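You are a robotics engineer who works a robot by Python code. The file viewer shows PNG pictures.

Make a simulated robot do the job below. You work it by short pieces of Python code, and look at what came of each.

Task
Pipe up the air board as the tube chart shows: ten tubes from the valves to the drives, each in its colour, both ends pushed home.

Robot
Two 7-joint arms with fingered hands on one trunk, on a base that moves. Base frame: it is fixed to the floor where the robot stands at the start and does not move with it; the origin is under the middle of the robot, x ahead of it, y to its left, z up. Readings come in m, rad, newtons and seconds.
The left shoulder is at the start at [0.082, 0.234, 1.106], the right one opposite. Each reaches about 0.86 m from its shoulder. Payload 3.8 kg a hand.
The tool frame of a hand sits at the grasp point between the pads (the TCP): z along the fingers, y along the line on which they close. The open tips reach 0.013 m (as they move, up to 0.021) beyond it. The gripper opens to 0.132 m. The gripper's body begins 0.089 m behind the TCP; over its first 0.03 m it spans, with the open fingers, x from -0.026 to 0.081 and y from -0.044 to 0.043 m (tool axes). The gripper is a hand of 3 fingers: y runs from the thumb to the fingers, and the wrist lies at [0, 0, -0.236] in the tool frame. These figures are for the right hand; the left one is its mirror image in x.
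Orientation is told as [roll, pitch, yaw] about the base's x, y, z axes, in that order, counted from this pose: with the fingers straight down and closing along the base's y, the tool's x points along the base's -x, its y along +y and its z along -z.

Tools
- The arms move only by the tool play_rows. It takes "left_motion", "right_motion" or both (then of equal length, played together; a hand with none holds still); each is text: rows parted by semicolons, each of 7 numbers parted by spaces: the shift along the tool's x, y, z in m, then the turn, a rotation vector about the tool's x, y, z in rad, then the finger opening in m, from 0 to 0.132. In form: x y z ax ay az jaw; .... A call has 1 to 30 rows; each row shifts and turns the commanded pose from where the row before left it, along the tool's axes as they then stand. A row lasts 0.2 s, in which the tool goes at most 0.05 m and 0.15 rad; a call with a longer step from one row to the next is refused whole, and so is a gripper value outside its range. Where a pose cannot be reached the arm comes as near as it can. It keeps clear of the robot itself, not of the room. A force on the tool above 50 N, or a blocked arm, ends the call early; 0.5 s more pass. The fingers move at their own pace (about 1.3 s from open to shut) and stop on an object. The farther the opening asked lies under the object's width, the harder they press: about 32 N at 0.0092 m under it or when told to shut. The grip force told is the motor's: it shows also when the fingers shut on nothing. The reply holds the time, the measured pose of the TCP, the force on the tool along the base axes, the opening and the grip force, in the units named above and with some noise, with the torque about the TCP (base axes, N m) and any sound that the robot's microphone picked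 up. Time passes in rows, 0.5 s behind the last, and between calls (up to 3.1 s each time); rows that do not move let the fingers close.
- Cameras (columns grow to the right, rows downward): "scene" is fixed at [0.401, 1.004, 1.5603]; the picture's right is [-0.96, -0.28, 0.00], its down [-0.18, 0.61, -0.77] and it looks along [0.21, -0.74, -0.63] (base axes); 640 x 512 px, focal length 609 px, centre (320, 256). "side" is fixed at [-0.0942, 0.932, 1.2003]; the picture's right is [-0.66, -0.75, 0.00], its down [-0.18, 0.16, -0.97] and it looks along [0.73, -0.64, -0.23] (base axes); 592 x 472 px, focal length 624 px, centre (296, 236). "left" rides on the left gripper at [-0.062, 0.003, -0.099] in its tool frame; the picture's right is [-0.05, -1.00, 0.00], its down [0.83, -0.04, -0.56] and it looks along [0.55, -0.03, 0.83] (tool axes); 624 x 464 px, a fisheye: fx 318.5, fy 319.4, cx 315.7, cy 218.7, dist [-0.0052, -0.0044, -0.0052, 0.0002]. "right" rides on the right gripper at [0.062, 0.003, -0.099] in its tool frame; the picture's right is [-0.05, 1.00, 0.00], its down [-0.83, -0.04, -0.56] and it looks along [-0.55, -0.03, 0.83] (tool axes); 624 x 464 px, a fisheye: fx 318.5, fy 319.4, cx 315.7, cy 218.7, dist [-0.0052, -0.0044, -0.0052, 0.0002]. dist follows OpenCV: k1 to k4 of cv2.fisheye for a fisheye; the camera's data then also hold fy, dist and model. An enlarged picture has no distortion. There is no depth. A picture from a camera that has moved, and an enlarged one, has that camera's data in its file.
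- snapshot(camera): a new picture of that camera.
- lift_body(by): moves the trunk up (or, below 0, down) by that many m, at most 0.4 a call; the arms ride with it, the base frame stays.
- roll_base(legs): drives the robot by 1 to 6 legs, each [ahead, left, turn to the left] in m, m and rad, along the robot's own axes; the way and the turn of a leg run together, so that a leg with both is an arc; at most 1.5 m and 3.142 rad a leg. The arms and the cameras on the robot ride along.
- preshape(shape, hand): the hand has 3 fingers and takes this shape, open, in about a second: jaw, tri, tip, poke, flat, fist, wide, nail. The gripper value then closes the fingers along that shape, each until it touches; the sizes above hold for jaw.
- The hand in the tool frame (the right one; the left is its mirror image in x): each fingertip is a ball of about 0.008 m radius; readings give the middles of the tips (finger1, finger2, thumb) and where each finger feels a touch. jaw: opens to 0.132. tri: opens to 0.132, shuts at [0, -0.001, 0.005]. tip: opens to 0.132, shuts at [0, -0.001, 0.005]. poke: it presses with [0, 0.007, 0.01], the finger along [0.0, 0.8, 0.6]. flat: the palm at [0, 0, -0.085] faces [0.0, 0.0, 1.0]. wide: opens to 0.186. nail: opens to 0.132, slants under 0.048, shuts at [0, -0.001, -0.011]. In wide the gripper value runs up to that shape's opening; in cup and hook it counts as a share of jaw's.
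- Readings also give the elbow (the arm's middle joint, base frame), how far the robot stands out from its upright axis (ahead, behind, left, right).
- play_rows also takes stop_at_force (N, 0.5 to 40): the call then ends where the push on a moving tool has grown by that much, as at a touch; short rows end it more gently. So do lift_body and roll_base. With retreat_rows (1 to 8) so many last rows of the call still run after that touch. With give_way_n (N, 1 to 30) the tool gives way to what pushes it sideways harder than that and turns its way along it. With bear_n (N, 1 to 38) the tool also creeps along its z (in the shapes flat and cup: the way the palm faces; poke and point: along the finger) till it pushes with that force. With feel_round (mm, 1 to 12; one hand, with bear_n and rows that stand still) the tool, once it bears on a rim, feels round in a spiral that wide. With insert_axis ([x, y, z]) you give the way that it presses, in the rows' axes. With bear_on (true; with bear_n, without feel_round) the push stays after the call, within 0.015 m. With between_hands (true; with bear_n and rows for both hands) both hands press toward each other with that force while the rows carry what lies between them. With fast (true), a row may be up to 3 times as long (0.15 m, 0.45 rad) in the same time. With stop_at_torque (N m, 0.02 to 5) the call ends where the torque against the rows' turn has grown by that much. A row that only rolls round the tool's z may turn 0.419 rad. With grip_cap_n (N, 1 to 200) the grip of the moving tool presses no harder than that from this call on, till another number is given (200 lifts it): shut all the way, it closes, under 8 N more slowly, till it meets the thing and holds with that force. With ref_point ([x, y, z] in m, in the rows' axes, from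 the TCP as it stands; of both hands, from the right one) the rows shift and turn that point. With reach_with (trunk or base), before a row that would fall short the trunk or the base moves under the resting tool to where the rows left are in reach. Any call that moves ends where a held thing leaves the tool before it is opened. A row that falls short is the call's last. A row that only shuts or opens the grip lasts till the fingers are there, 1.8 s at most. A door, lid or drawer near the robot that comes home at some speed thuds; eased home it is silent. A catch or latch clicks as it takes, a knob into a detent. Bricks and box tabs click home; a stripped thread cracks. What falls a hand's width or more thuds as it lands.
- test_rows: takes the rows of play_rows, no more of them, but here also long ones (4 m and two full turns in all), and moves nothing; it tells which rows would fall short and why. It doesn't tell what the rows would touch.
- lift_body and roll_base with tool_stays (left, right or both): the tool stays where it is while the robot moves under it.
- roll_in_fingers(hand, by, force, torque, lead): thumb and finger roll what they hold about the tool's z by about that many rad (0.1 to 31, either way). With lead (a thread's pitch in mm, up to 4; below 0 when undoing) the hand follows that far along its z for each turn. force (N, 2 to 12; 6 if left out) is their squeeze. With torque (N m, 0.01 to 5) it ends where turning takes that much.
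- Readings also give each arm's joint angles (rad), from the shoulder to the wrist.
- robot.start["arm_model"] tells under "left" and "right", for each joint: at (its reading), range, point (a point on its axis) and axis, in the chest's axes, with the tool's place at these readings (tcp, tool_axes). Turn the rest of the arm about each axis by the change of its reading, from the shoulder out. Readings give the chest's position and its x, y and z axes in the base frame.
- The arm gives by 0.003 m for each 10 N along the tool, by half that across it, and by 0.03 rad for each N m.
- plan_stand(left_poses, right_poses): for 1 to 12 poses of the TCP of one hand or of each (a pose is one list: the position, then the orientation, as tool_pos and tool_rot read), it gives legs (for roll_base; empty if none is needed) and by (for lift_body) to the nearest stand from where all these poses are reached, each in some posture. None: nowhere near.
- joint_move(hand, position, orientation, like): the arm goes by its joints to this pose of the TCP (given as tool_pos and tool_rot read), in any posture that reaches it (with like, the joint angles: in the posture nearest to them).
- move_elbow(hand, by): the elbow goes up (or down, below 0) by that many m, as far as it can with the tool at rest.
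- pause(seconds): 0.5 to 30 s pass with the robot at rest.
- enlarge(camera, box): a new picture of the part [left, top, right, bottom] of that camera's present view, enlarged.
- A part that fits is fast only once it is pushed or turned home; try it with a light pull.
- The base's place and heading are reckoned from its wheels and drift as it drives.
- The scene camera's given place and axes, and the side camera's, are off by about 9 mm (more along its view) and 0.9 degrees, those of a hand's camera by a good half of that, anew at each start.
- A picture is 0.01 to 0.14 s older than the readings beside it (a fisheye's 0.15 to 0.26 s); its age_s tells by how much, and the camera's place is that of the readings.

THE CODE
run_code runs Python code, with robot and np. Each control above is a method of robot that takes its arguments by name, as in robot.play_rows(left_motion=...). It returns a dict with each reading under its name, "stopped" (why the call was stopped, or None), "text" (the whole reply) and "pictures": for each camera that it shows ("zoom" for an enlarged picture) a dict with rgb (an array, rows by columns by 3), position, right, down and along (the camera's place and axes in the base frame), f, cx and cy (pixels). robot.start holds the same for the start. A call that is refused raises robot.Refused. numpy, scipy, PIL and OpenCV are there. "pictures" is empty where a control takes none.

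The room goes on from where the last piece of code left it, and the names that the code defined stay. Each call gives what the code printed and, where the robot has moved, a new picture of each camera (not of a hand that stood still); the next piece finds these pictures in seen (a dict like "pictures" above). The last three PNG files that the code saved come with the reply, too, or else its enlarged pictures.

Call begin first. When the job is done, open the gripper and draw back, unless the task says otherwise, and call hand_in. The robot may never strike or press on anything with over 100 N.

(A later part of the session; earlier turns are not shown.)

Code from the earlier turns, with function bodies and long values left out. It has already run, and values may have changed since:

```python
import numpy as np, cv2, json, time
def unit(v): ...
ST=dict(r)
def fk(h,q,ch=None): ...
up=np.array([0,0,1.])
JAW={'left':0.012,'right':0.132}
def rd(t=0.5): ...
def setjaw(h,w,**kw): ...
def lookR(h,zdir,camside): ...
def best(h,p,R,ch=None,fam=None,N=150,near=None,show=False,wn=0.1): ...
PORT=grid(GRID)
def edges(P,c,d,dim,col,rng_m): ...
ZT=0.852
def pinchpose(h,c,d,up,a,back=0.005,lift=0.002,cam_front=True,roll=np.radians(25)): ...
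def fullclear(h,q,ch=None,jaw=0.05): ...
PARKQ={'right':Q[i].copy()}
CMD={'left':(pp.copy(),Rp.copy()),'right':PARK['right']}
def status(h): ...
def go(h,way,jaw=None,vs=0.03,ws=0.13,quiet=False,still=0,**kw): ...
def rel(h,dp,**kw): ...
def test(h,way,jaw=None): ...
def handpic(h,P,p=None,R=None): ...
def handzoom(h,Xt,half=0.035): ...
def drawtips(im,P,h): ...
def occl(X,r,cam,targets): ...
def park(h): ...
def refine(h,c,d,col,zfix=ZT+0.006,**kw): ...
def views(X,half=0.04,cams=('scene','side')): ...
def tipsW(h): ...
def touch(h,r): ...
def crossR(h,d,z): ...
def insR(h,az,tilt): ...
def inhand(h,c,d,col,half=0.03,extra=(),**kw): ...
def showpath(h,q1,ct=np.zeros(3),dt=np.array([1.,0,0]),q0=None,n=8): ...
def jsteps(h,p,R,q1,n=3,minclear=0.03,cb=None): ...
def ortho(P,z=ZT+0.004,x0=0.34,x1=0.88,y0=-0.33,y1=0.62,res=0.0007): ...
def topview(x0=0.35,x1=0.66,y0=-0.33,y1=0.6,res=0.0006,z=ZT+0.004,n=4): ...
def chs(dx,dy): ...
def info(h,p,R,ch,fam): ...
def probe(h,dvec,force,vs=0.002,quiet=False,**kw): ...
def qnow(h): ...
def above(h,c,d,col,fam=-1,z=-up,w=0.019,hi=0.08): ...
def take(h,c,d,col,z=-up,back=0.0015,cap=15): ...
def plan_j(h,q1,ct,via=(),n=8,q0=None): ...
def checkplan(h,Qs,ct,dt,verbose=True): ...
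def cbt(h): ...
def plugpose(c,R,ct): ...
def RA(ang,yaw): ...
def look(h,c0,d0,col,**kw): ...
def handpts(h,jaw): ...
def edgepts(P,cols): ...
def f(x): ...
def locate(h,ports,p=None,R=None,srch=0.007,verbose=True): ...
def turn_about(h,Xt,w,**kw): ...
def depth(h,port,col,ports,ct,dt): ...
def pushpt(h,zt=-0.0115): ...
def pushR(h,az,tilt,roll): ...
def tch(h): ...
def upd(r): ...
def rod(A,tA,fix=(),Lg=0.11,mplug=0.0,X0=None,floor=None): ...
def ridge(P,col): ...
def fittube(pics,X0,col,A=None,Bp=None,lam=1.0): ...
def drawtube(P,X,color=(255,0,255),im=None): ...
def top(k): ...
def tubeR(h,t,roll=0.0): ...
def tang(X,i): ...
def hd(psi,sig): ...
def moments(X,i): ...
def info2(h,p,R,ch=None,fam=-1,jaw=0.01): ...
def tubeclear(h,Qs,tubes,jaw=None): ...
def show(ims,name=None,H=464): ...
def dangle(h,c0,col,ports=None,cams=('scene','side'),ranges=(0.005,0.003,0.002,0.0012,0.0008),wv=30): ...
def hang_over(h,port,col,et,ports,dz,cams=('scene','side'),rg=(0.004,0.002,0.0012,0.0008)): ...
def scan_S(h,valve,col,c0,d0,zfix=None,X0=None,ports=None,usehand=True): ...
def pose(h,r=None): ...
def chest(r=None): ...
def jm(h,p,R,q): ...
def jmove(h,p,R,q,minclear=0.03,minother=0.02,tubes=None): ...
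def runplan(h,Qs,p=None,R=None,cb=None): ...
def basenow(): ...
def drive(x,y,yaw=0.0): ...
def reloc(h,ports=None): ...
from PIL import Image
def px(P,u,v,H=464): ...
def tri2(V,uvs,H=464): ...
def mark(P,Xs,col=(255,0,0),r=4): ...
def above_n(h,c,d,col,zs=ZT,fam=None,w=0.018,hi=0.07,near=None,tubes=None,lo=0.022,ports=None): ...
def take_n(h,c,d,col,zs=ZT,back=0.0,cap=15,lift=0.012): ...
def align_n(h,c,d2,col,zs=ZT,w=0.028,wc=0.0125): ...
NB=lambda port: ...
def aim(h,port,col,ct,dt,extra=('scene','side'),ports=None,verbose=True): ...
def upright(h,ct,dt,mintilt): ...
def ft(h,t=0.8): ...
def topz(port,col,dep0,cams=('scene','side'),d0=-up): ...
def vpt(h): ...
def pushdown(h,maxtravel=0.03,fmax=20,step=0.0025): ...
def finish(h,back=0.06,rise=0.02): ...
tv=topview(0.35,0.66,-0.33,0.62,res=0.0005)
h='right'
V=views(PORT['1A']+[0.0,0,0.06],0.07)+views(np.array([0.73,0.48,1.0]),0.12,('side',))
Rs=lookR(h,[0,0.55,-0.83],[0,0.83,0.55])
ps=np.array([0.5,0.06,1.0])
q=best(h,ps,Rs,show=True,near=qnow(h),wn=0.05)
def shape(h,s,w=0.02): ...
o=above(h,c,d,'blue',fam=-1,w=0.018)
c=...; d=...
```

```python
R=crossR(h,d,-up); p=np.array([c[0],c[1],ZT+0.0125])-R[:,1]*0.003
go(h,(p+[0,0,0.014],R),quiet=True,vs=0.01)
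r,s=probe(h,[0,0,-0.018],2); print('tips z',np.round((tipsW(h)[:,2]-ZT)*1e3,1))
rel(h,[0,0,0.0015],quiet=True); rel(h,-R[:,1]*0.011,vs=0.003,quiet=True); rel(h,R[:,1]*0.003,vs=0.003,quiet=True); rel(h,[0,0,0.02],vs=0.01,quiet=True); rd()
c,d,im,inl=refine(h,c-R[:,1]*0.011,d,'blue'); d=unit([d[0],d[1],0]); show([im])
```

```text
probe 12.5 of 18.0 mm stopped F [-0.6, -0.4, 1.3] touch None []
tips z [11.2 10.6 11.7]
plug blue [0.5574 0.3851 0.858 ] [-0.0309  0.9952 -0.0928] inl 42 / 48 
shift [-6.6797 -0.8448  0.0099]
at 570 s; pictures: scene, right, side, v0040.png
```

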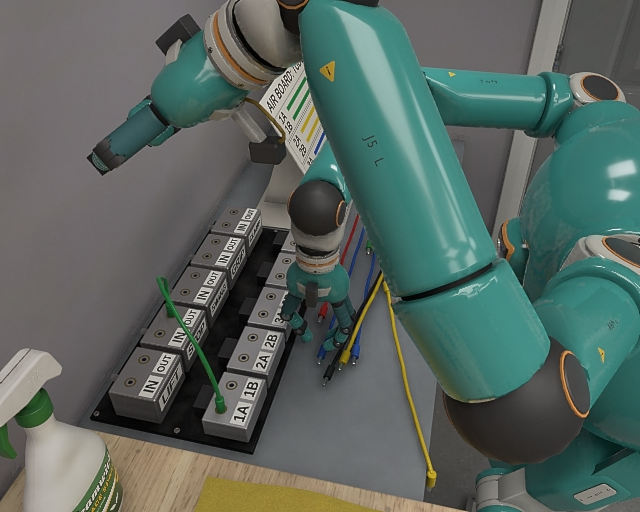

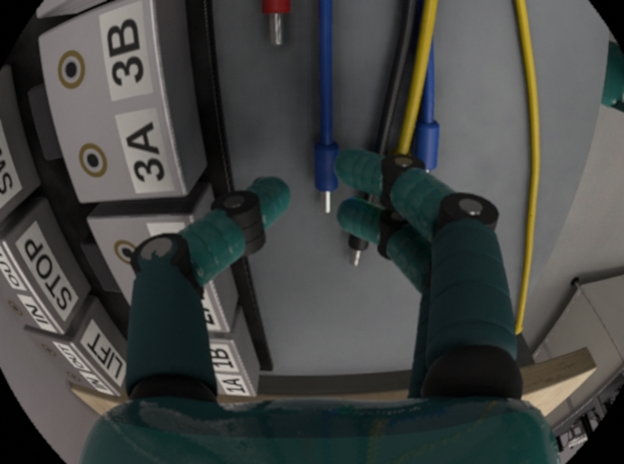

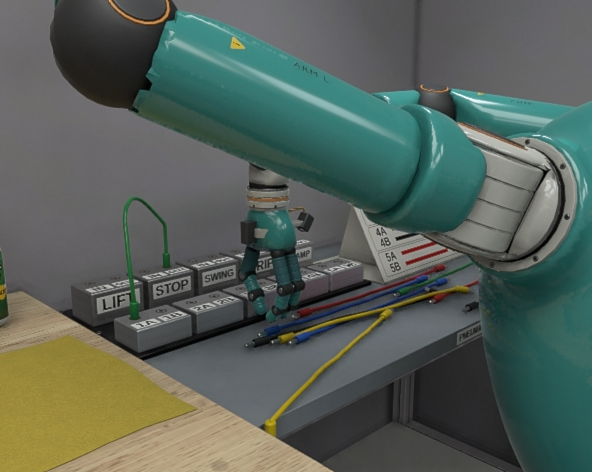

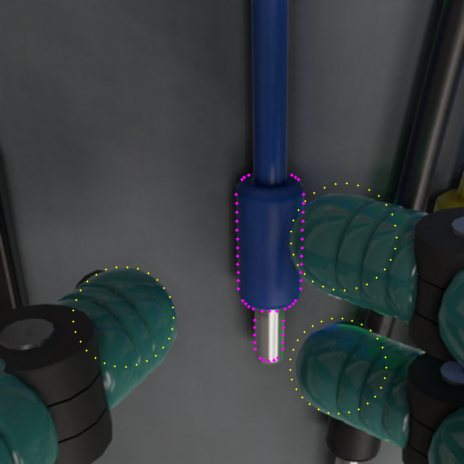

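```python
def take_j(h,c,d,col,zs=ZT,back=0.0,cap=10,side=0.0,lift=0.012):
    R=crossR(h,d,-up); p=np.array([c[0],c[1],zs+0.0125])-d*back+R[:,1]*(0.0005+side)
    go(h,(p+[0,0,0.013],R),quiet=True,vs=0.01)
    r,s=probe(h,[0,0,-0.02],3); tz=(tipsW(h)[:,2]-zs)*1e3; print('tips z-zs',np.round(tz,1))
    if tz.mean()>7.6: print('TOO HIGH'); return None
    rel(h,np.array([0,0,-0.002])-R[:,1]*side,quiet=True)
    setjaw(h,0.0,grip_cap_n=5); rel(h,[0,0,lift],vs=0.004,quiet=True)
    r=setjaw(h,0.0,grip_cap_n=cap); r=rd(); print('w',ST[h+'_grip_width'],ST[h+'_grasp_force'],ST[h+'_fingertips'],touch(h,r))
    sx=1 if h=='left' else -1
    return inhand(h,np.array([sx*back,-0.0005,0.006]),np.array([sx*1.,0,0]),col,ranges=(0.003,0.002,0.001,0.0008),prior=lambda c,d:[(c[2]-0.006)*500])
setjaw(h,0.016)
o=take_j(h,c,d,'blue',side=-0.001,lift=0.02)
if o: ct,dt,ims=o; show(ims+[v['rgb'] for v in views(c+[0,-0.02,0.015],0.05)],H=400)
```

```text
probe 12.3 of 20.0 mm stopped F [-0.4, -0.2, 2.0] touch None []
tips z-zs [ 9.2  9.2 10.7]
TOO HIGH
at 574 s; pictures: scene, right, side
```

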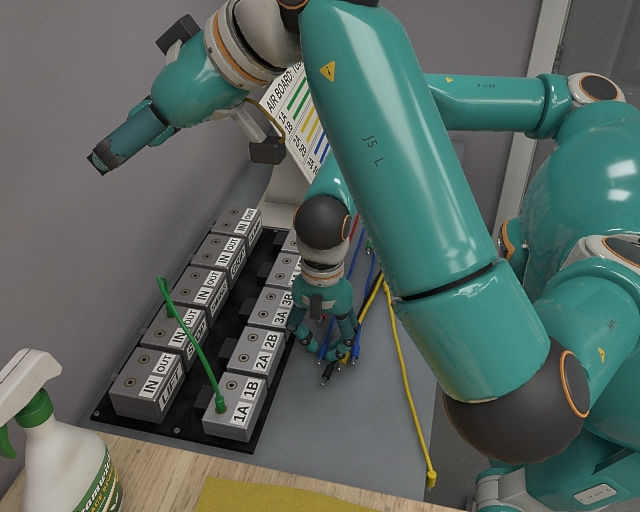

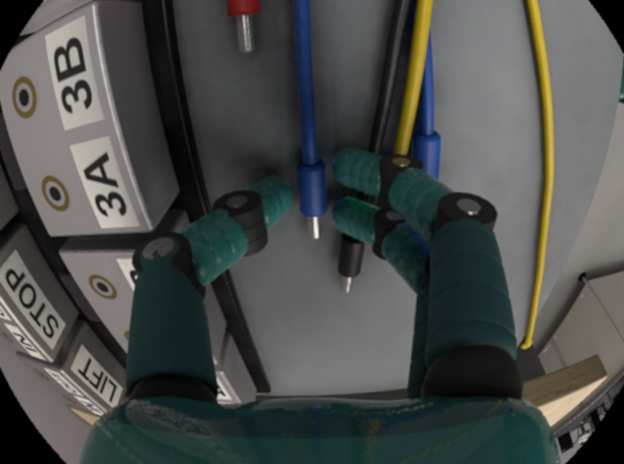

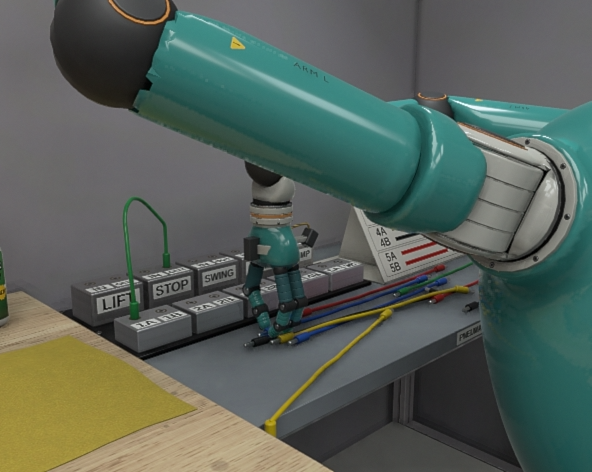

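```python
r=rd(); print(touch(h,r),ST[h+'_mean force'],ST[h+'_ft_torque'],pose(h)[0])
pt,Rt=locate(h,['3A','3B','2B','2A'])
show([handzoom(h,np.array([0,0,0.005]),0.035)['rgb']]+[v['rgb'] for v in views(c,0.035)],H=450)
```

```text
None [-0.33, -0.28, 2.36] [0.06, 0.07, 0.03] [0.5577 0.3853 0.8664]
locate [('3A', 0.9), ('2B', 0.91)] dp [ 2.8 -0.4  1.1] dr [ 0.06 -0.03 -0.05] res 0.04
at 575 s; pictures: scene, side, v0041.png
```

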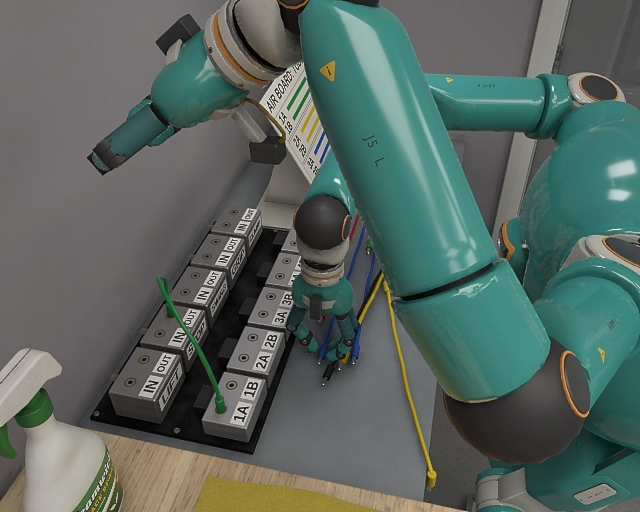

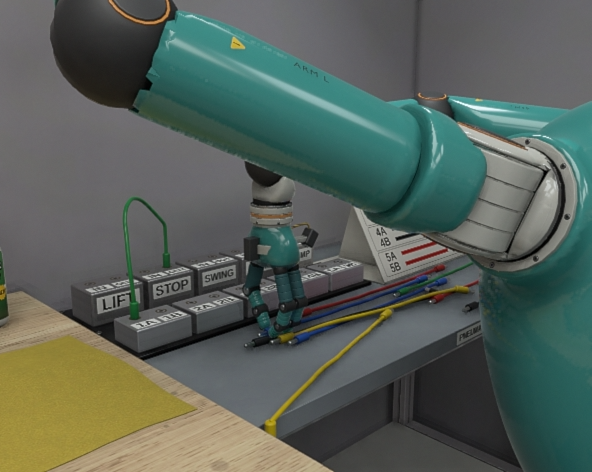

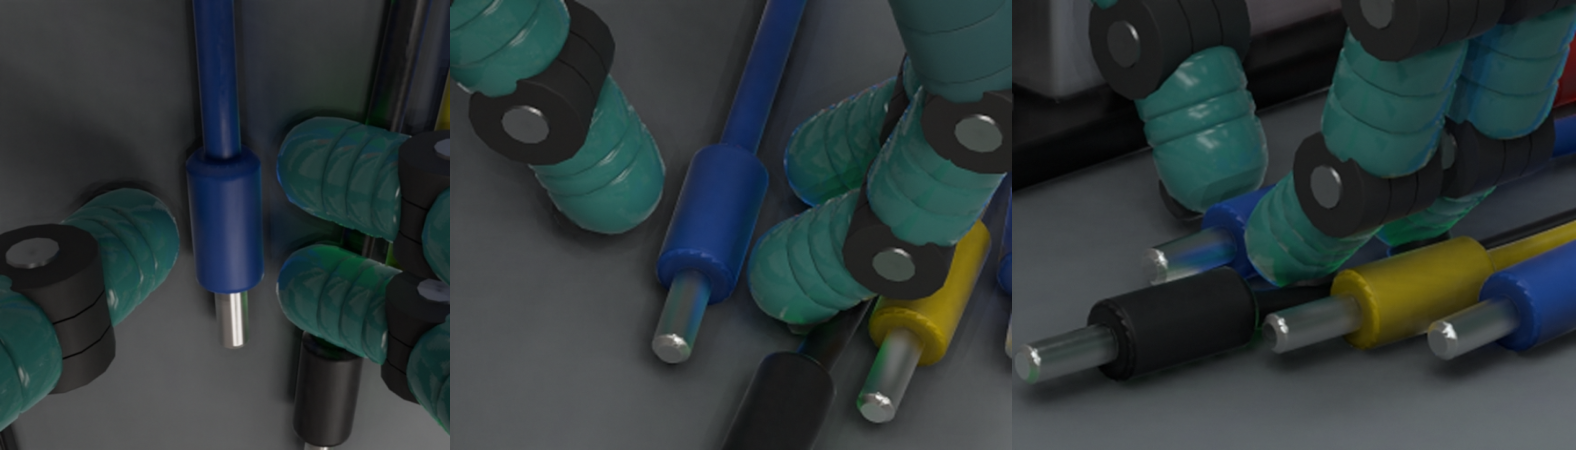

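```python
R=CMD[h][1]
rel(h,-R[:,1]*0.003,quiet=True,vs=0.002); rel(h,[0,0,-0.003],quiet=True,vs=0.002); print(ft(h),np.round((tipsW(h)[:,2]-ZT)*1e3,1))
setjaw(h,0.0,grip_cap_n=5); print(ft(h),np.round((tipsW(h)[:,2]-ZT)*1e3,1),ST[h+'_grip_width']); rel(h,[0,0,0.025],vs=0.004,quiet=True)
r=setjaw(h,0.0,grip_cap_n=8); r=rd(); print('w',ST[h+'_grip_width'],ST[h+'_grasp_force'],ST[h+'_fingertips'],touch(h,r))
ct,dt,ims=inhand(h,np.array([0,-0.0005,0.007]),np.array([-1.,0,0]),'blue',ranges=(0.003,0.002,0.001,0.0008),extra=('side',))
show(ims+[v['rgb'] for v in views(c+[0,-0.02,0.015],0.05)],H=400)
```

```text
right at [0.5597 0.3852 0.8666] cmd-meas [ 1.2  0.  -4.4] 0.5deg F [-1.0, -0.4, 6.4] w 0.0164 g 0.1 q [ 2.2   0.17 -1.51  1.23  1.79 -1.4  -1.68]
(array([-1.36, -0.95,  6.24]), array([0.11, 0.13, 0.04])) [ 9.4  9.5 11. ]
(array([-1.25, -0.67,  6.71]), array([0.1 , 0.09, 0.08])) [ 9.5 10.5 11.2] 0.0042
w 0.0043 5.0 [[0.012, 0.0121, 0.0061], [-0.0118, 0.0106, 0.0056], [-0.0005, -0.0103, 0.0053]] [[0.0095, 0.0053, 0.0077], [-0.0108, 0.0059, 0.0077], [-0.0009, -0.0045, 0.0064]]
plug blue [0.0004 0.0008 0.008 ] [-0.9944 -0.0743  0.0748] inl 44 / 56
at 581 s; pictures: scene, right, side, v0042.png
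```

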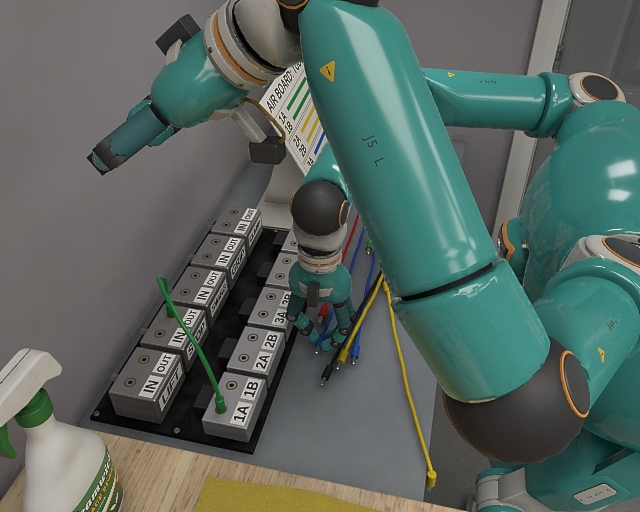

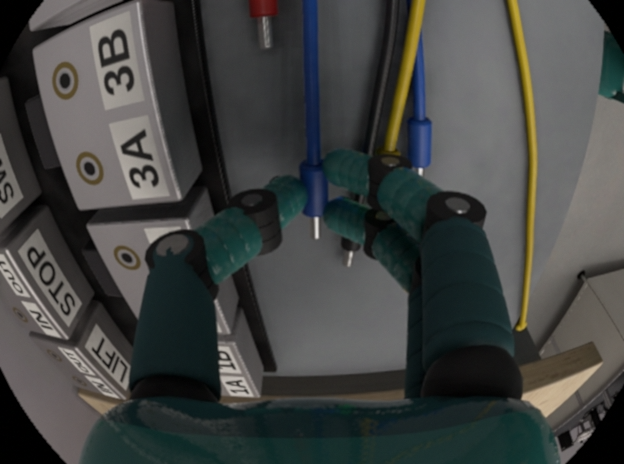

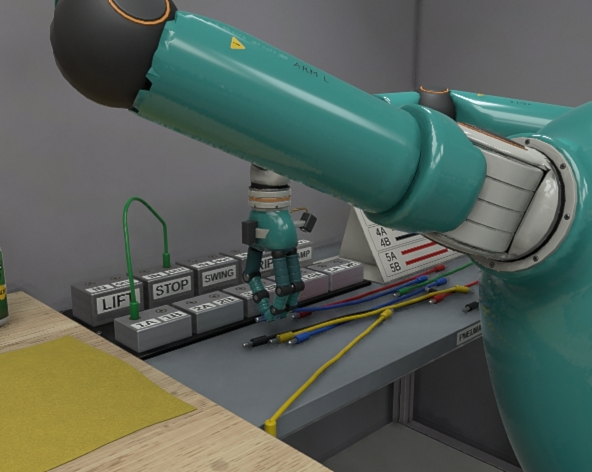

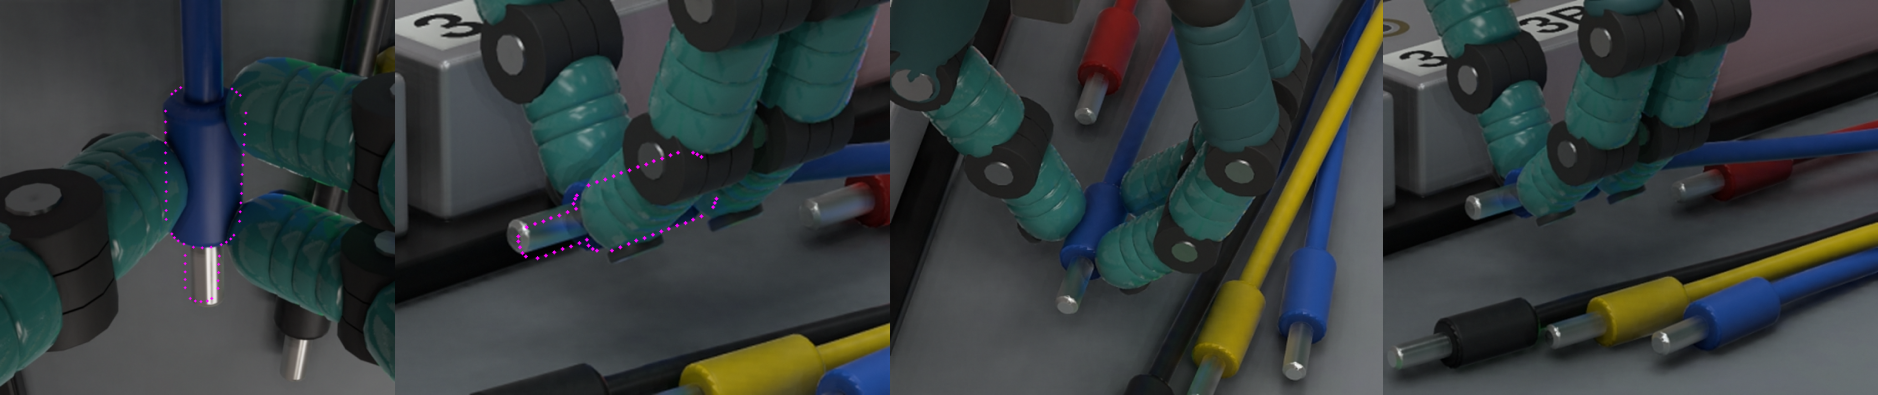

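```python
turn_about(h,ct-0.009*dt,[0,0,np.radians(25)],quiet=True,ws=0.08); rd()
print(ST[h+'_grip_width'],ST[h+'_grasp_force'])
show([handzoom(h,ct-0.02*dt,0.05)['rgb']],H=350)
```

```text
0.0043 5.0
at 586 s; pictures: scene, right, side, v0043.png
```

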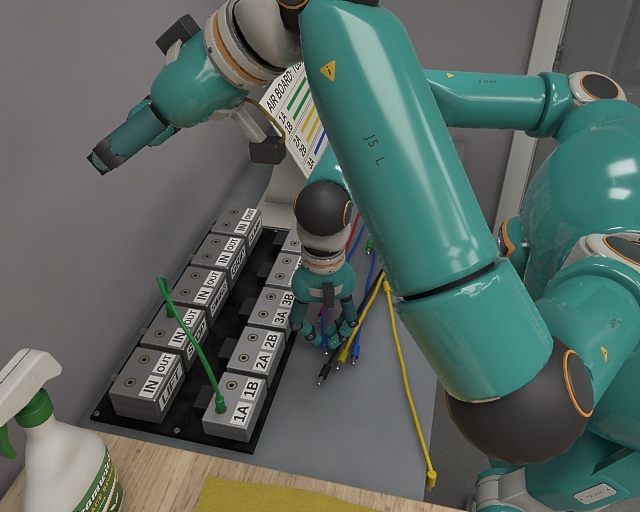

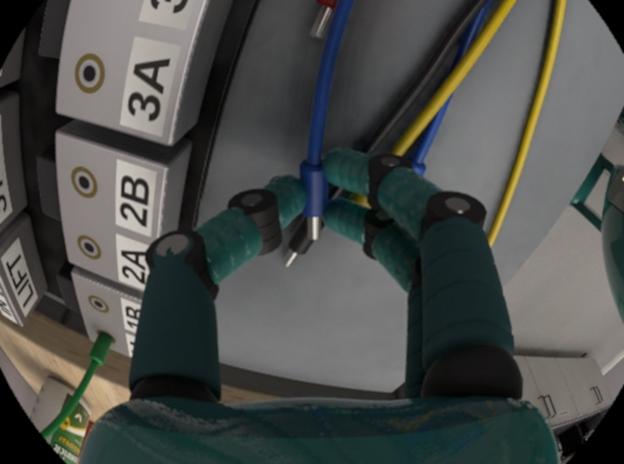

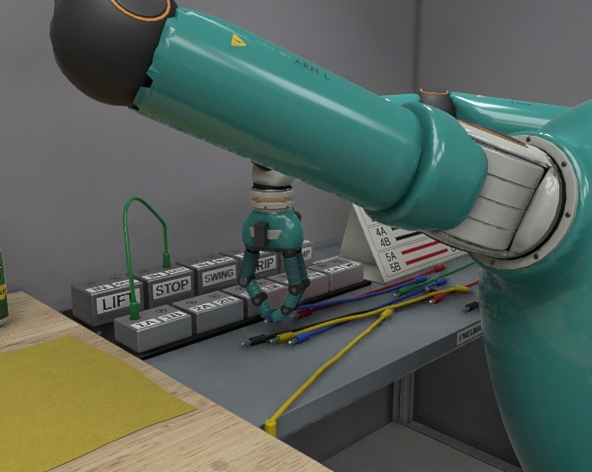

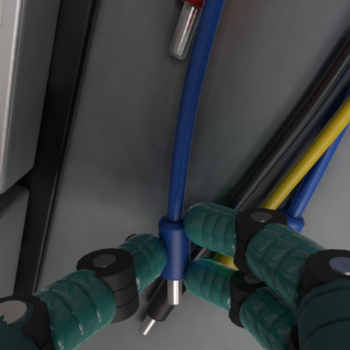

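```python
turn_about(h,ct-0.009*dt,[0,0,np.radians(-25)],quiet=True,ws=0.08)
for hh in ('right','left'):
    for y in (0.47,0.49,0.52):
        for fam in (1,-1):
            print(y,fam,end=' '); best(hh,[0.54,y,0.849],crossR(hh,unit([-0.05,1,0]),-up),fam=fam,show=True)
for hh,az in (('right',25),('right',0),('left',-15),('left',0),('left',25)):
    for fam in (1,-1):
        Ri=insR(hh,az,3); print('3A',az,fam,end=' '); best(hh,PORT['3A']+[0,0,0.021]+0.008*Ri[:,2],Ri,fam=fam,show=True)
for hh in ('right','left'):
    for fam in (1,-1):
        Ri=insR(hh,28,5); print('LIFT_IN',fam,end=' '); best(hh,PORT['LIFT_IN']+[0,0,0.021]+0.008*Ri[:,2],Ri,fam=fam,show=True)
```

```text
0.47 1 right [ 2.08 -0.2  -1.23  0.77 -1.66  1.57  1.35] marg 0.20 clear 0.049 elbow [0.46 0.18 1.09]
0.47 -1 right [ 2.08 -0.2  -1.23  0.77  1.47 -1.57 -1.8 ] marg 0.20 clear 0.049 elbow [0.46 0.18 1.09]
0.49 1 right [ 2.14 -0.32 -1.23  0.54 -1.63  1.54  1.24] marg 0.08 clear 0.022 elbow [0.43 0.21 1.1 ]
0.49 -1 right [ 2.14 -0.32 -1.24  0.53  1.52 -1.54 -1.9 ] marg 0.08 clear 0.022 elbow [0.43 0.21 1.1 ]
0.52 1 right none
0.52 -1 right none
0.47 1 left [ 1.13  1.35 -0.62  2.21 -1.65  1.69 -2.01] marg 0.31 clear 0.085 elbow [0.37 0.72 1.05]
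0.47 -1 left [ 1.13  1.35 -0.62  2.21  1.49 -1.7   1.13] marg 0.31 clear 0.085 elbow [0.37 0.72 1.05]
0.49 1 left [ 1.06  1.39 -0.55  2.2  -1.64  1.69 -2.08] marg 0.32 clear 0.087 elbow [0.36 0.73 1.05]
0.49 -1 left [ 1.06  1.39 -0.55  2.2   1.5  -1.68  1.07] marg 0.32 clear 0.088 elbow [0.36 0.73 1.05]
0.52 1 left [ 0.95  1.45 -0.45  2.17 -1.63  1.66 -2.17] marg 0.35 clear 0.095 elbow [0.34 0.74 1.06]
0.52 -1 left [ 0.96  1.46 -0.48  2.17  1.52 -1.64  0.97] marg 0.34 clear 0.099 elbow [0.34 0.74 1.07]
3A 25 1 right [ 1.5   0.35 -1.41  1.83  2.69  1.37  0.02] marg 0.17 clear 0.031 elbow [ 0.5  -0.03  0.95]
3A 25 -1 right [ 2.05  0.29 -1.94  1.83 -0.1  -1.55 -2.51] marg 0.46 clear 0.031 elbow [0.53 0.04 1.1 ]
3A 0 1 right [ 2.32 -0.1  -2.1   1.53 -2.53  1.73  0.91] marg 0.28 clear 0.031 elbow [0.47 0.17 1.15]
3A 0 -1 right [ 2.31 -0.09 -2.09  1.53  0.59 -1.74 -2.25] marg 0.27 clear 0.031 elbow [0.47 0.16 1.14]
3A -15 1 left [ 2.04  1.07 -2.37  2.35  2.57  1.58  0.81] marg 0.16 clear 0.031 elbow [0.48 0.61 1.15]
3A -15 -1 left [ 2.05  1.06 -2.39  2.35 -0.57 -1.59 -2.31] marg 0.16 clear 0.031 elbow [0.49 0.61 1.16]
3A 0 1 left [ 1.36  1.07 -1.49  2.36  2.62  1.66  0.23] marg 0.16 clear 0.031 elbow [0.44 0.65 1.01]
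3A 0 -1 left [ 1.77  1.02 -1.97  2.35 -0.38 -1.82 -2.59] marg 0.16 clear 0.031 elbow [0.49 0.61 1.09]
3A 25 1 left [ 2.37  0.32 -2.46  2.13 -2.34  1.91  1.44] marg 0.10 clear 0.031 elbow [0.52 0.36 1.2 ]
3A 25 -1 left [ 2.38  0.31 -2.46  2.13  0.81 -1.9  -1.7 ] marg 0.10 clear 0.031 elbow [0.52 0.36 1.2 ]
LIFT_IN 1 right none
LIFT_IN -1 right none
LIFT_IN 1 left [ 1.07  1.11 -0.84  1.93  2.83  1.46  0.04] marg 0.03 clear 0.011 elbow [0.4  0.68 0.98]
LIFT_IN -1 left [ 2.    1.18 -2.1   1.93  0.05 -1.56 -2.4 ] marg 0.45 clear 0.026 elbow [0.47 0.64 1.15]
at 588 s; pictures: scene, right, side
```

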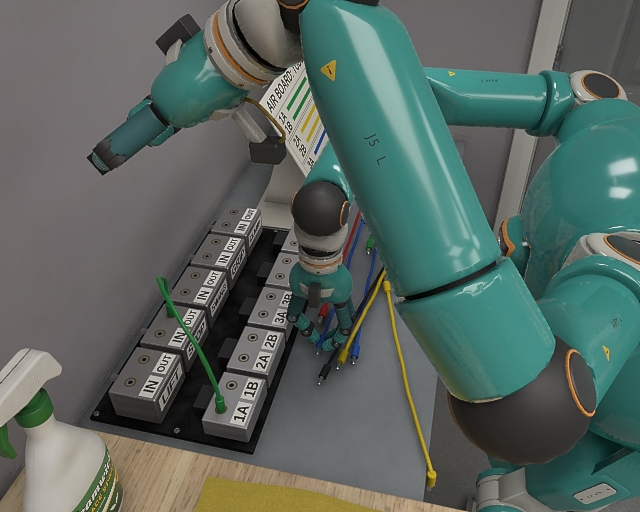

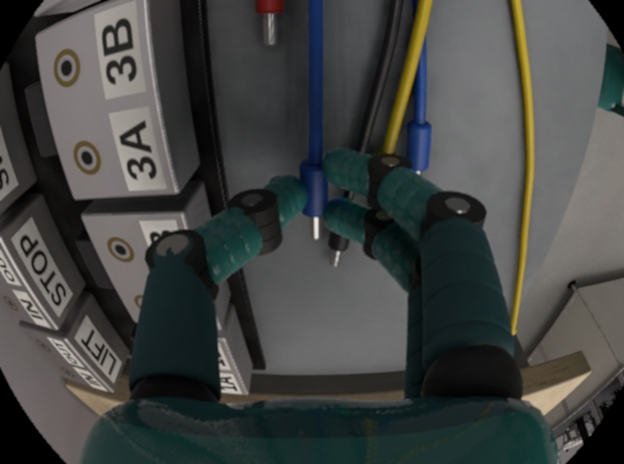

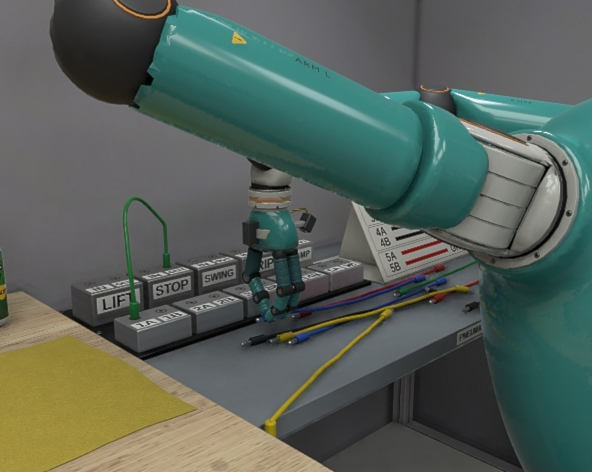

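```python
def putdown(h,xy,d,zs=ZT,w=0.018,rise=0.05):
    R=crossR(h,d,-up); p=CMD[h][0]
    go(h,(np.array([xy[0],xy[1],p[2]]),R),vs=0.012,ws=0.08,quiet=True)
    z0=zs+(0.0145 if ST[h+'_shape']!='nail' else -0.005)
    go(h,(np.array([xy[0],xy[1],z0+0.006]),R),vs=0.008,quiet=True); probe(h,[0,0,-0.01],2); rel(h,[0,0,0.001],quiet=True)
    setjaw(h,w,grip_cap_n=200); rel(h,[0,0,rise],vs=0.02,quiet=True)
d=unit([-0.1,1,0]); putdown(h,(0.545,0.474),d,rise=0.06)
shape(h,'nail',0.018)
c=np.array([0.545,0.474,0.858]); R=crossR(h,d,-up); go(h,(np.array([c[0],c[1],ZT+0.019]),R),still=2,quiet=True); rd()
c,d,im,inl=refine(h,c,d,'blue'); d=unit([d[0],d[1],0]); show([im]); status(h)
```

```text
probe 7.6 of 10.0 mm stopped F [0.0, -0.6, 0.3] touch [[0.0107, 0.0058, 0.008], [-0.0108, 0.0053, 0.0078], [-0.0003, -0.0054, 0.0072]] []
plug blue [0.5433 0.475  0.858 ] [-0.0723  0.9925 -0.0986] inl 45 / 53 
shift [-1.6848  0.9969 -0.0218]
right at [0.5456 0.4731 0.8728] cmd-meas [-0.6  0.9 -1.8] 0.2deg F [0.3, -0.9, 0.6] w 0.0181 g 0.1 q [ 2.22 -0.2  -1.39  0.69  1.72 -1.51 -1.89]
at 602 s; pictures: scene, right, side, v0044.png
```

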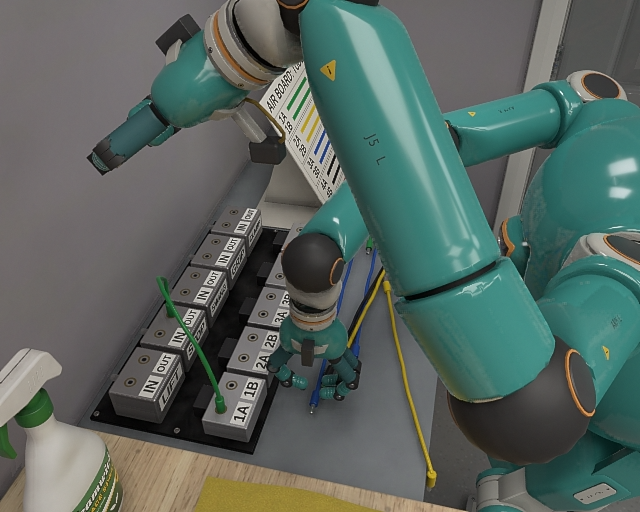

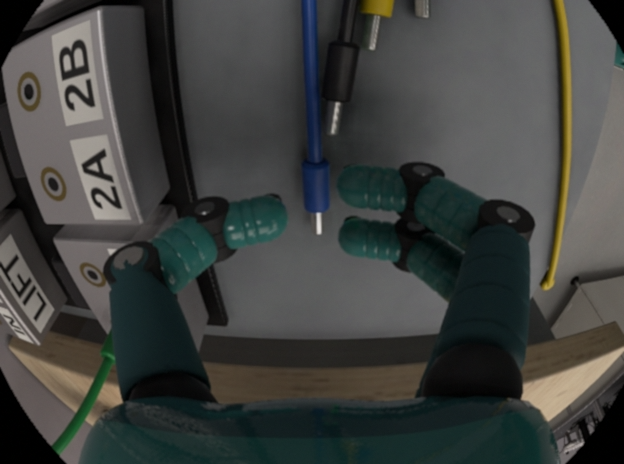

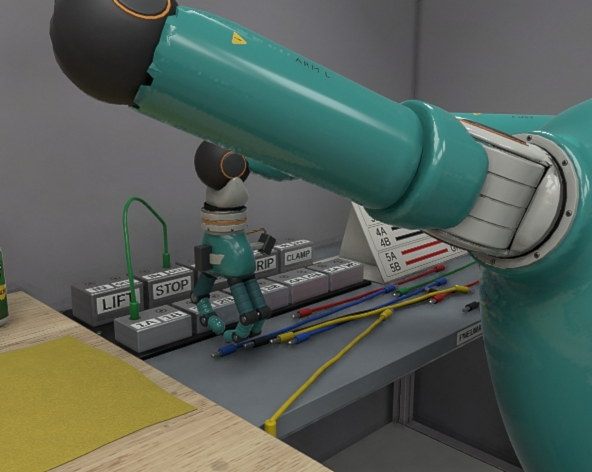

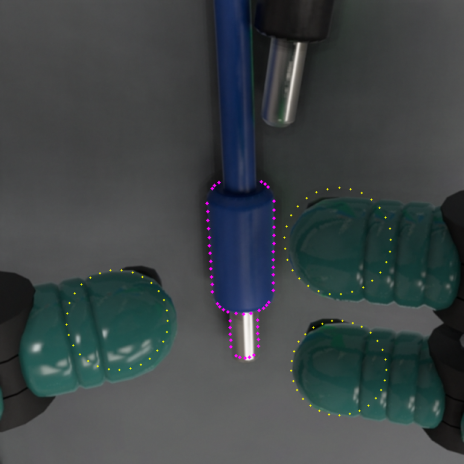

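```python
o=take_n(h,c,d,'blue',back=0.001)
if o:
    ct,dt,ims=o; show(ims,H=350)
    rel(h,[0.0,-0.005,0.03],vs=0.012,quiet=True)
    port='3A'; Ri=insR(h,20,3); pi_,_=plugpose(PORT[port]+[0,0,0.026+0.025],Ri,ct)
    qi=best(h,pi_-[0,0,0.03],Ri,fam=-1,show=True,near=qnow(h),wn=0.02); q1=best(h,pi_,Ri,fam=-1,near=qi,wn=0.2,show=True)
    Qs=plan_j(h,q1,ct,via=[[0.57,0.43,0.96],[0.62,0.385,0.975]],n=9); print(checkplan(h,Qs,ct,dt))
```

```text
right at [0.5443 0.474  0.8658] cmd-meas [-1.6 -0.1 -2.8] 0.1deg F [0.2, 1.4, -0.1] w 0.0181 g 0.1 q [ 2.22 -0.21 -1.43  0.69  1.76 -1.48 -1.87]
probe 19.1 of 24.0 mm stopped F [0.9, -0.3, 1.0] touch [None, None, [-0.0004, -0.0187, -0.0032]] []
tips z-zs [5.6 5.5 6.7] tcp z-zs -5.3
right at [0.5425 0.4732 0.8465] cmd-meas [ 0.2  0.7 -4.6] 0.2deg F [-0.2, 1.1, 5.4] w 0.019 g 0.1 q [ 2.18 -0.21 -1.44  0.7   1.73 -1.45 -1.86]
right at [0.5433 0.474  0.8574] cmd-meas [-0.6 -0.1 -3.5] 0.1deg F [-0.3, -0.3, -0.6] w 0.0095 g 5.0 q [ 2.2  -0.21 -1.43  0.7   1.74 -1.47 -1.86]
w 0.0073 10.4 [[0.012, 0.0112, -0.0106], [-0.0121, 0.0109, -0.0113], [-0.0001, -0.0129, -0.0122]] [[0.0091, 0.0058, -0.0101], [-0.0112, 0.0056, -0.0102], [0.0007, -0.0056, -0.0107]]
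plug blue [-0.0031 -0.0003 -0.0082] [-0.9996 -0.026  -0.0085] inl 30 / 41 
right at [0.5438 0.4691 0.8882] cmd-meas [-1.2 -0.2 -4.3] 0.1deg F [0.0, 0.1, 0.2] w 0.0073 g 10.7 q [ 2.24 -0.16 -1.39  0.75  1.74 -1.52 -1.84]
right [ 2.25  0.13 -2.11  1.78  0.17 -1.61 -2.27] marg 0.40 clear 0.034 elbow [0.51 0.1  1.15]
right [ 2.33  0.16 -2.08  1.83  0.22 -1.59 -2.27] marg 0.42 clear 0.064 elbow [0.51 0.1  1.18]
[ 2.31 -0.13 -1.42  0.93  1.59 -1.56 -1.88] [0.553 0.458 0.918] pin [-0.24  0.96 -0.13] z [ 0.24 -0.08 -0.97] clr 0.025 valves other 0.152
[ 2.38 -0.09 -1.47  1.12  1.44 -1.6  -1.93] [0.561 0.444 0.939] pin [-0.38  0.87 -0.32] z [ 0.47 -0.13 -0.87] clr 0.041 valves other 0.113
[ 2.43 -0.06 -1.53  1.3   1.28 -1.64 -1.98] [0.57 0.43 0.96] pin [-0.44  0.74 -0.52] z [ 0.67 -0.13 -0.73] clr 0.062 valves other 0.085
[ 2.44 -0.02 -1.61  1.46  1.12 -1.65 -2.03] [0.587 0.415 0.965] pin [-0.43  0.59 -0.68] z [ 0.81 -0.09 -0.58] clr 0.067 valves other 0.083
[ 2.45  0.03 -1.7   1.6   0.95 -1.66 -2.08] [0.603 0.4   0.97 ] pin [-0.39  0.45 -0.81] z [ 0.9  -0.02 -0.44] clr 0.059 valves other 0.085
[ 2.44  0.08 -1.79  1.73  0.77 -1.66 -2.13] [0.62  0.385 0.975] pin [-0.32  0.31 -0.9 ] z [ 0.95  0.07 -0.3 ] clr 0.056 valves other 0.106
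[ 2.41  0.11 -1.89  1.79  0.58 -1.63 -2.18] [0.634 0.378 0.964] pin [-0.25  0.2  -0.95] z [ 0.96  0.17 -0.21] clr 0.046 valves other 0.140
[ 2.37  0.14 -1.99  1.83  0.4  -1.61 -2.22] [0.649 0.371 0.954] pin [-0.17  0.1  -0.98] z [ 0.96  0.26 -0.13] clr 0.038 valves other 0.180
[ 2.33  0.16 -2.08  1.83  0.22 -1.59 -2.27] [0.663 0.364 0.943] pin [-0.07  0.   -1.  ] z [ 0.94  0.34 -0.05] clr 0.031 valves other 0.221
(np.float64(0.024639964498811277), np.float64(0.0833531503596649))
at 610 s; pictures: scene, right, side, v0045.png
```

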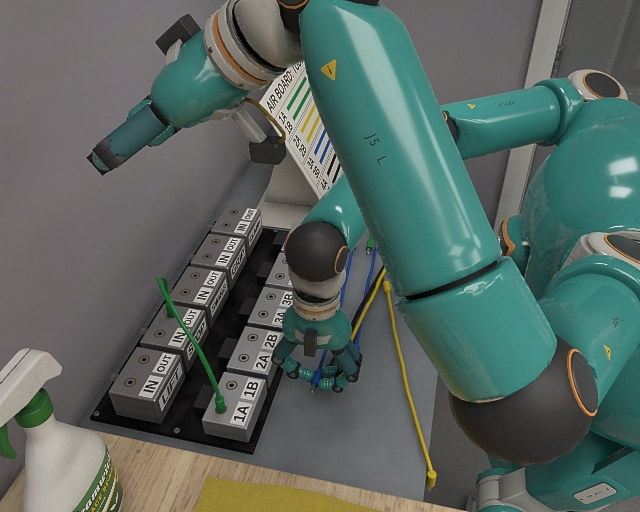

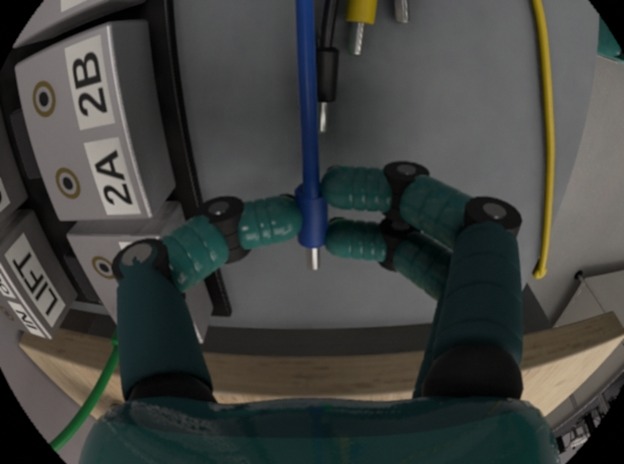

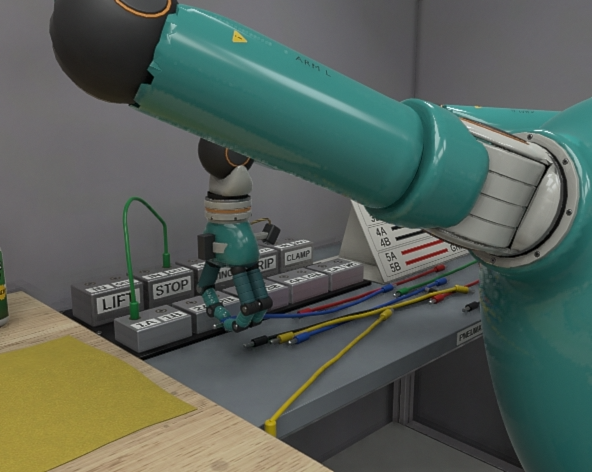

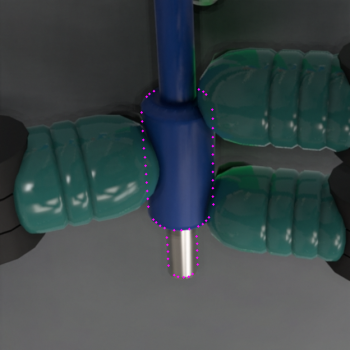

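```python
def regrip_n(h,col,shift,zs=ZT):
    p,R=CMD[h]; go(h,(np.array([p[0],p[1],zs+0.0]),R),vs=0.01,quiet=True); probe(h,[0,0,-0.014],3,quiet=True); rel(h,[0,0,0.001],quiet=True)
    setjaw(h,0.018,grip_cap_n=200); rel(h,[0,0,0.002],quiet=True); sx=1 if h=='left' else -1
    rel(h,R[:,0]*sx*shift,quiet=True); probe(h,[0,0,-0.008],3,quiet=True); rel(h,[0,0,-0.002],quiet=True)
    setjaw(h,0.0,grip_cap_n=5); rel(h,[0,0,0.014],vs=0.004,quiet=True); setjaw(h,0.0,grip_cap_n=15); r=rd(1.0); print('w',ST[h+'_grip_width'],ST[h+'_grasp_force'],touch(h,r))
    return inhand(h,np.array([sx*0.001,-0.001,-0.0085]),np.array([sx*1.,0,0]),col,ranges=(0.003,0.002,0.001,0.0008),prior=lambda c,d:[(c[2]+0.008)*500])
ct,dt,ims=regrip_n(h,'blue',0.0027); show(ims,H=350)
```

```text
right at [0.5417 0.4688 0.8553] cmd-meas [ 0.9  0.1 -3.3] 0.1deg F [0.1, -0.9, 0.0] w 0.0073 g 10.3 q [ 2.18 -0.18 -1.41  0.75  1.7  -1.48 -1.84]
right at [0.5424 0.4685 0.851 ] cmd-meas [ 0.2  0.4 -3.3] 0.1deg F [0.8, 0.7, -0.3] w 0.0172 g 0.0 q [ 2.17 -0.19 -1.41  0.75  1.7  -1.47 -1.84]
right at [0.5415 0.4725 0.8505] cmd-meas [ 1.  -0.9 -2.8] 0.1deg F [0.9, -0.5, -1.4] w 0.0172 g 0.0 q [ 2.17 -0.2  -1.41  0.73  1.7  -1.47 -1.84]
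right at [0.5435 0.4707 0.8466] cmd-meas [-1.   0.9 -4.5] 0.1deg F [0.0, -0.9, 4.7] w 0.0178 g 0.1 q [ 2.16 -0.2  -1.41  0.72  1.69 -1.47 -1.84]
right at [0.5411 0.4726 0.8591] cmd-meas [ 1.4 -1.  -3. ] 0.1deg F [0.7, -0.4, -0.4] w 0.0099 g 5.2 q [ 2.18 -0.2  -1.39  0.72  1.69 -1.49 -1.84]
w 0.0073 15.2 [[0.0104, 0.0043, -0.0111], [-0.0101, 0.0066, -0.0115], [0.0003, -0.007, -0.01]]
plug blue [-0.001  -0.0006 -0.0082] [-0.9999  0.0052 -0.0138] inl 36 / 41
at 622 s; pictures: scene, right, side, v0046.png
```

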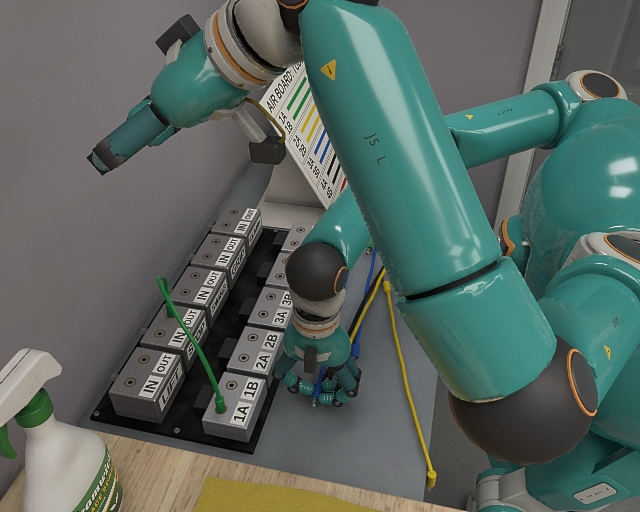

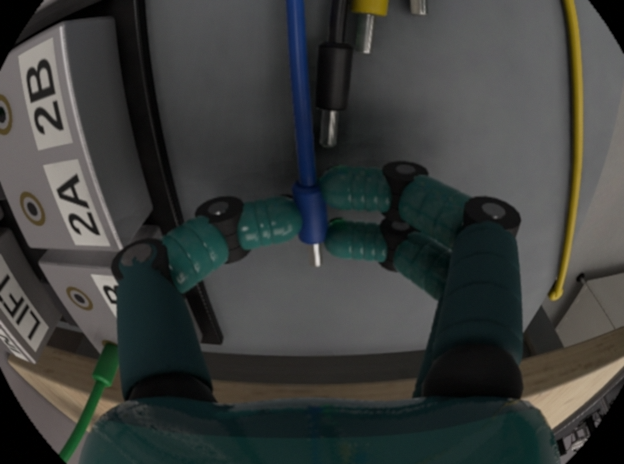

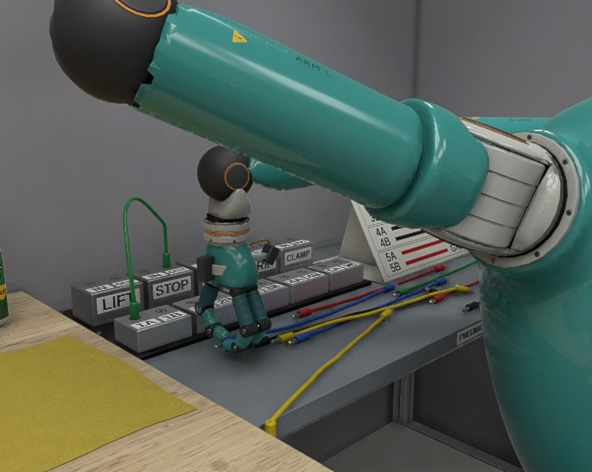

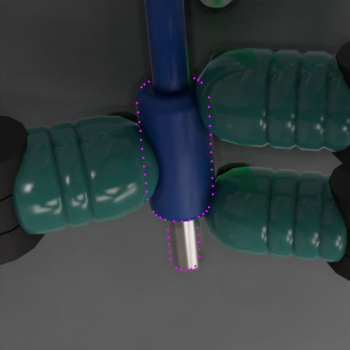

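```python
def plan_to(h,port,az,tilt,ct,dt,via,fam=-1,n=9,hi=0.025,verbose=False,dxy=(0,0)):
    Ri=insR(h,az,tilt); pi_,_=plugpose(PORT[port]+[dxy[0],dxy[1],0.026+hi],Ri,ct)
    qi=best(h,pi_-[dxy[0],dxy[1],hi+0.005],Ri,fam=fam,show=True,near=qnow(h),wn=0.02); q1=best(h,pi_,Ri,fam=fam,near=qi,wn=0.2)
    Qs=plan_j(h,q1,ct,via=via,n=n); mc,mo=checkplan(h,Qs,ct,dt,verbose=verbose); print('clear %.3f other %.3f'%(mc,mo))
    return Qs,pi_,Ri,(mc>0.015 and mo>0.03)
def cbw(h):
    def f(i):
        w=ST[h+'_grip_width']; print('%.1f'%(w*1e3),end=' ')
        if w<0.0035: print('grip lost?'); return False
    return f
rel(h,[0.0,-0.005,0.03],vs=0.012,quiet=True)
Qs,pi_,Ri,ok=plan_to(h,'3A',20,3,ct,dt,[[0.57,0.43,0.96],[0.62,0.385,0.975]])
if ok and runplan(h,Qs,pi_,Ri,cb=cbw(h)):
    rd(); ct,dt,e,dW,ims=aim(h,port,'blue',ct,dt); show(ims,H=400)
```

```text
right at [0.5418 0.4671 0.8895] cmd-meas [ 0.7 -0.5 -3.4] 0.1deg F [-1.2, 0.9, -0.1] w 0.0073 g 15.0 q [ 2.22 -0.15 -1.35  0.78  1.7  -1.53 -1.83]
right [ 2.29  0.1  -2.15  1.78  0.2  -1.6  -2.21] marg 0.41 clear 0.032 elbow [0.5  0.11 1.16]
clear 0.026 other 0.080
7.6 7.6 7.2 7.1 6.8 6.6 6.5 6.5 6.2 right at [0.6697 0.3667 0.9439] cmd-meas [ 1.6 -0.7 -0.4] 0.1deg F [0.2, 0.4, 0.0] w 0.0062 g 14.9 q [ 2.41  0.11 -2.16  1.83  0.29 -1.56 -2.16]
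locate [('1B', 0.8), ('2B', 0.92), ('3A', 0.93), ('3B', 0.93), ('4B', 0.94), ('SWING_IN', 0.92), ('SWING_OUT', 0.92)] dp [ 3.1 -0.1  1.2] dr [ 0.13 -0.07 -0.03] res 0.13
ct [ 0.  -0.9 -7.7] dt [-0.999 -0.037 -0.038] tip-port [-0.4  1.  27.4] d [-0.096  0.006 -0.995] inl 81
at 632 s; pictures: scene, right, side, v0047.png
```

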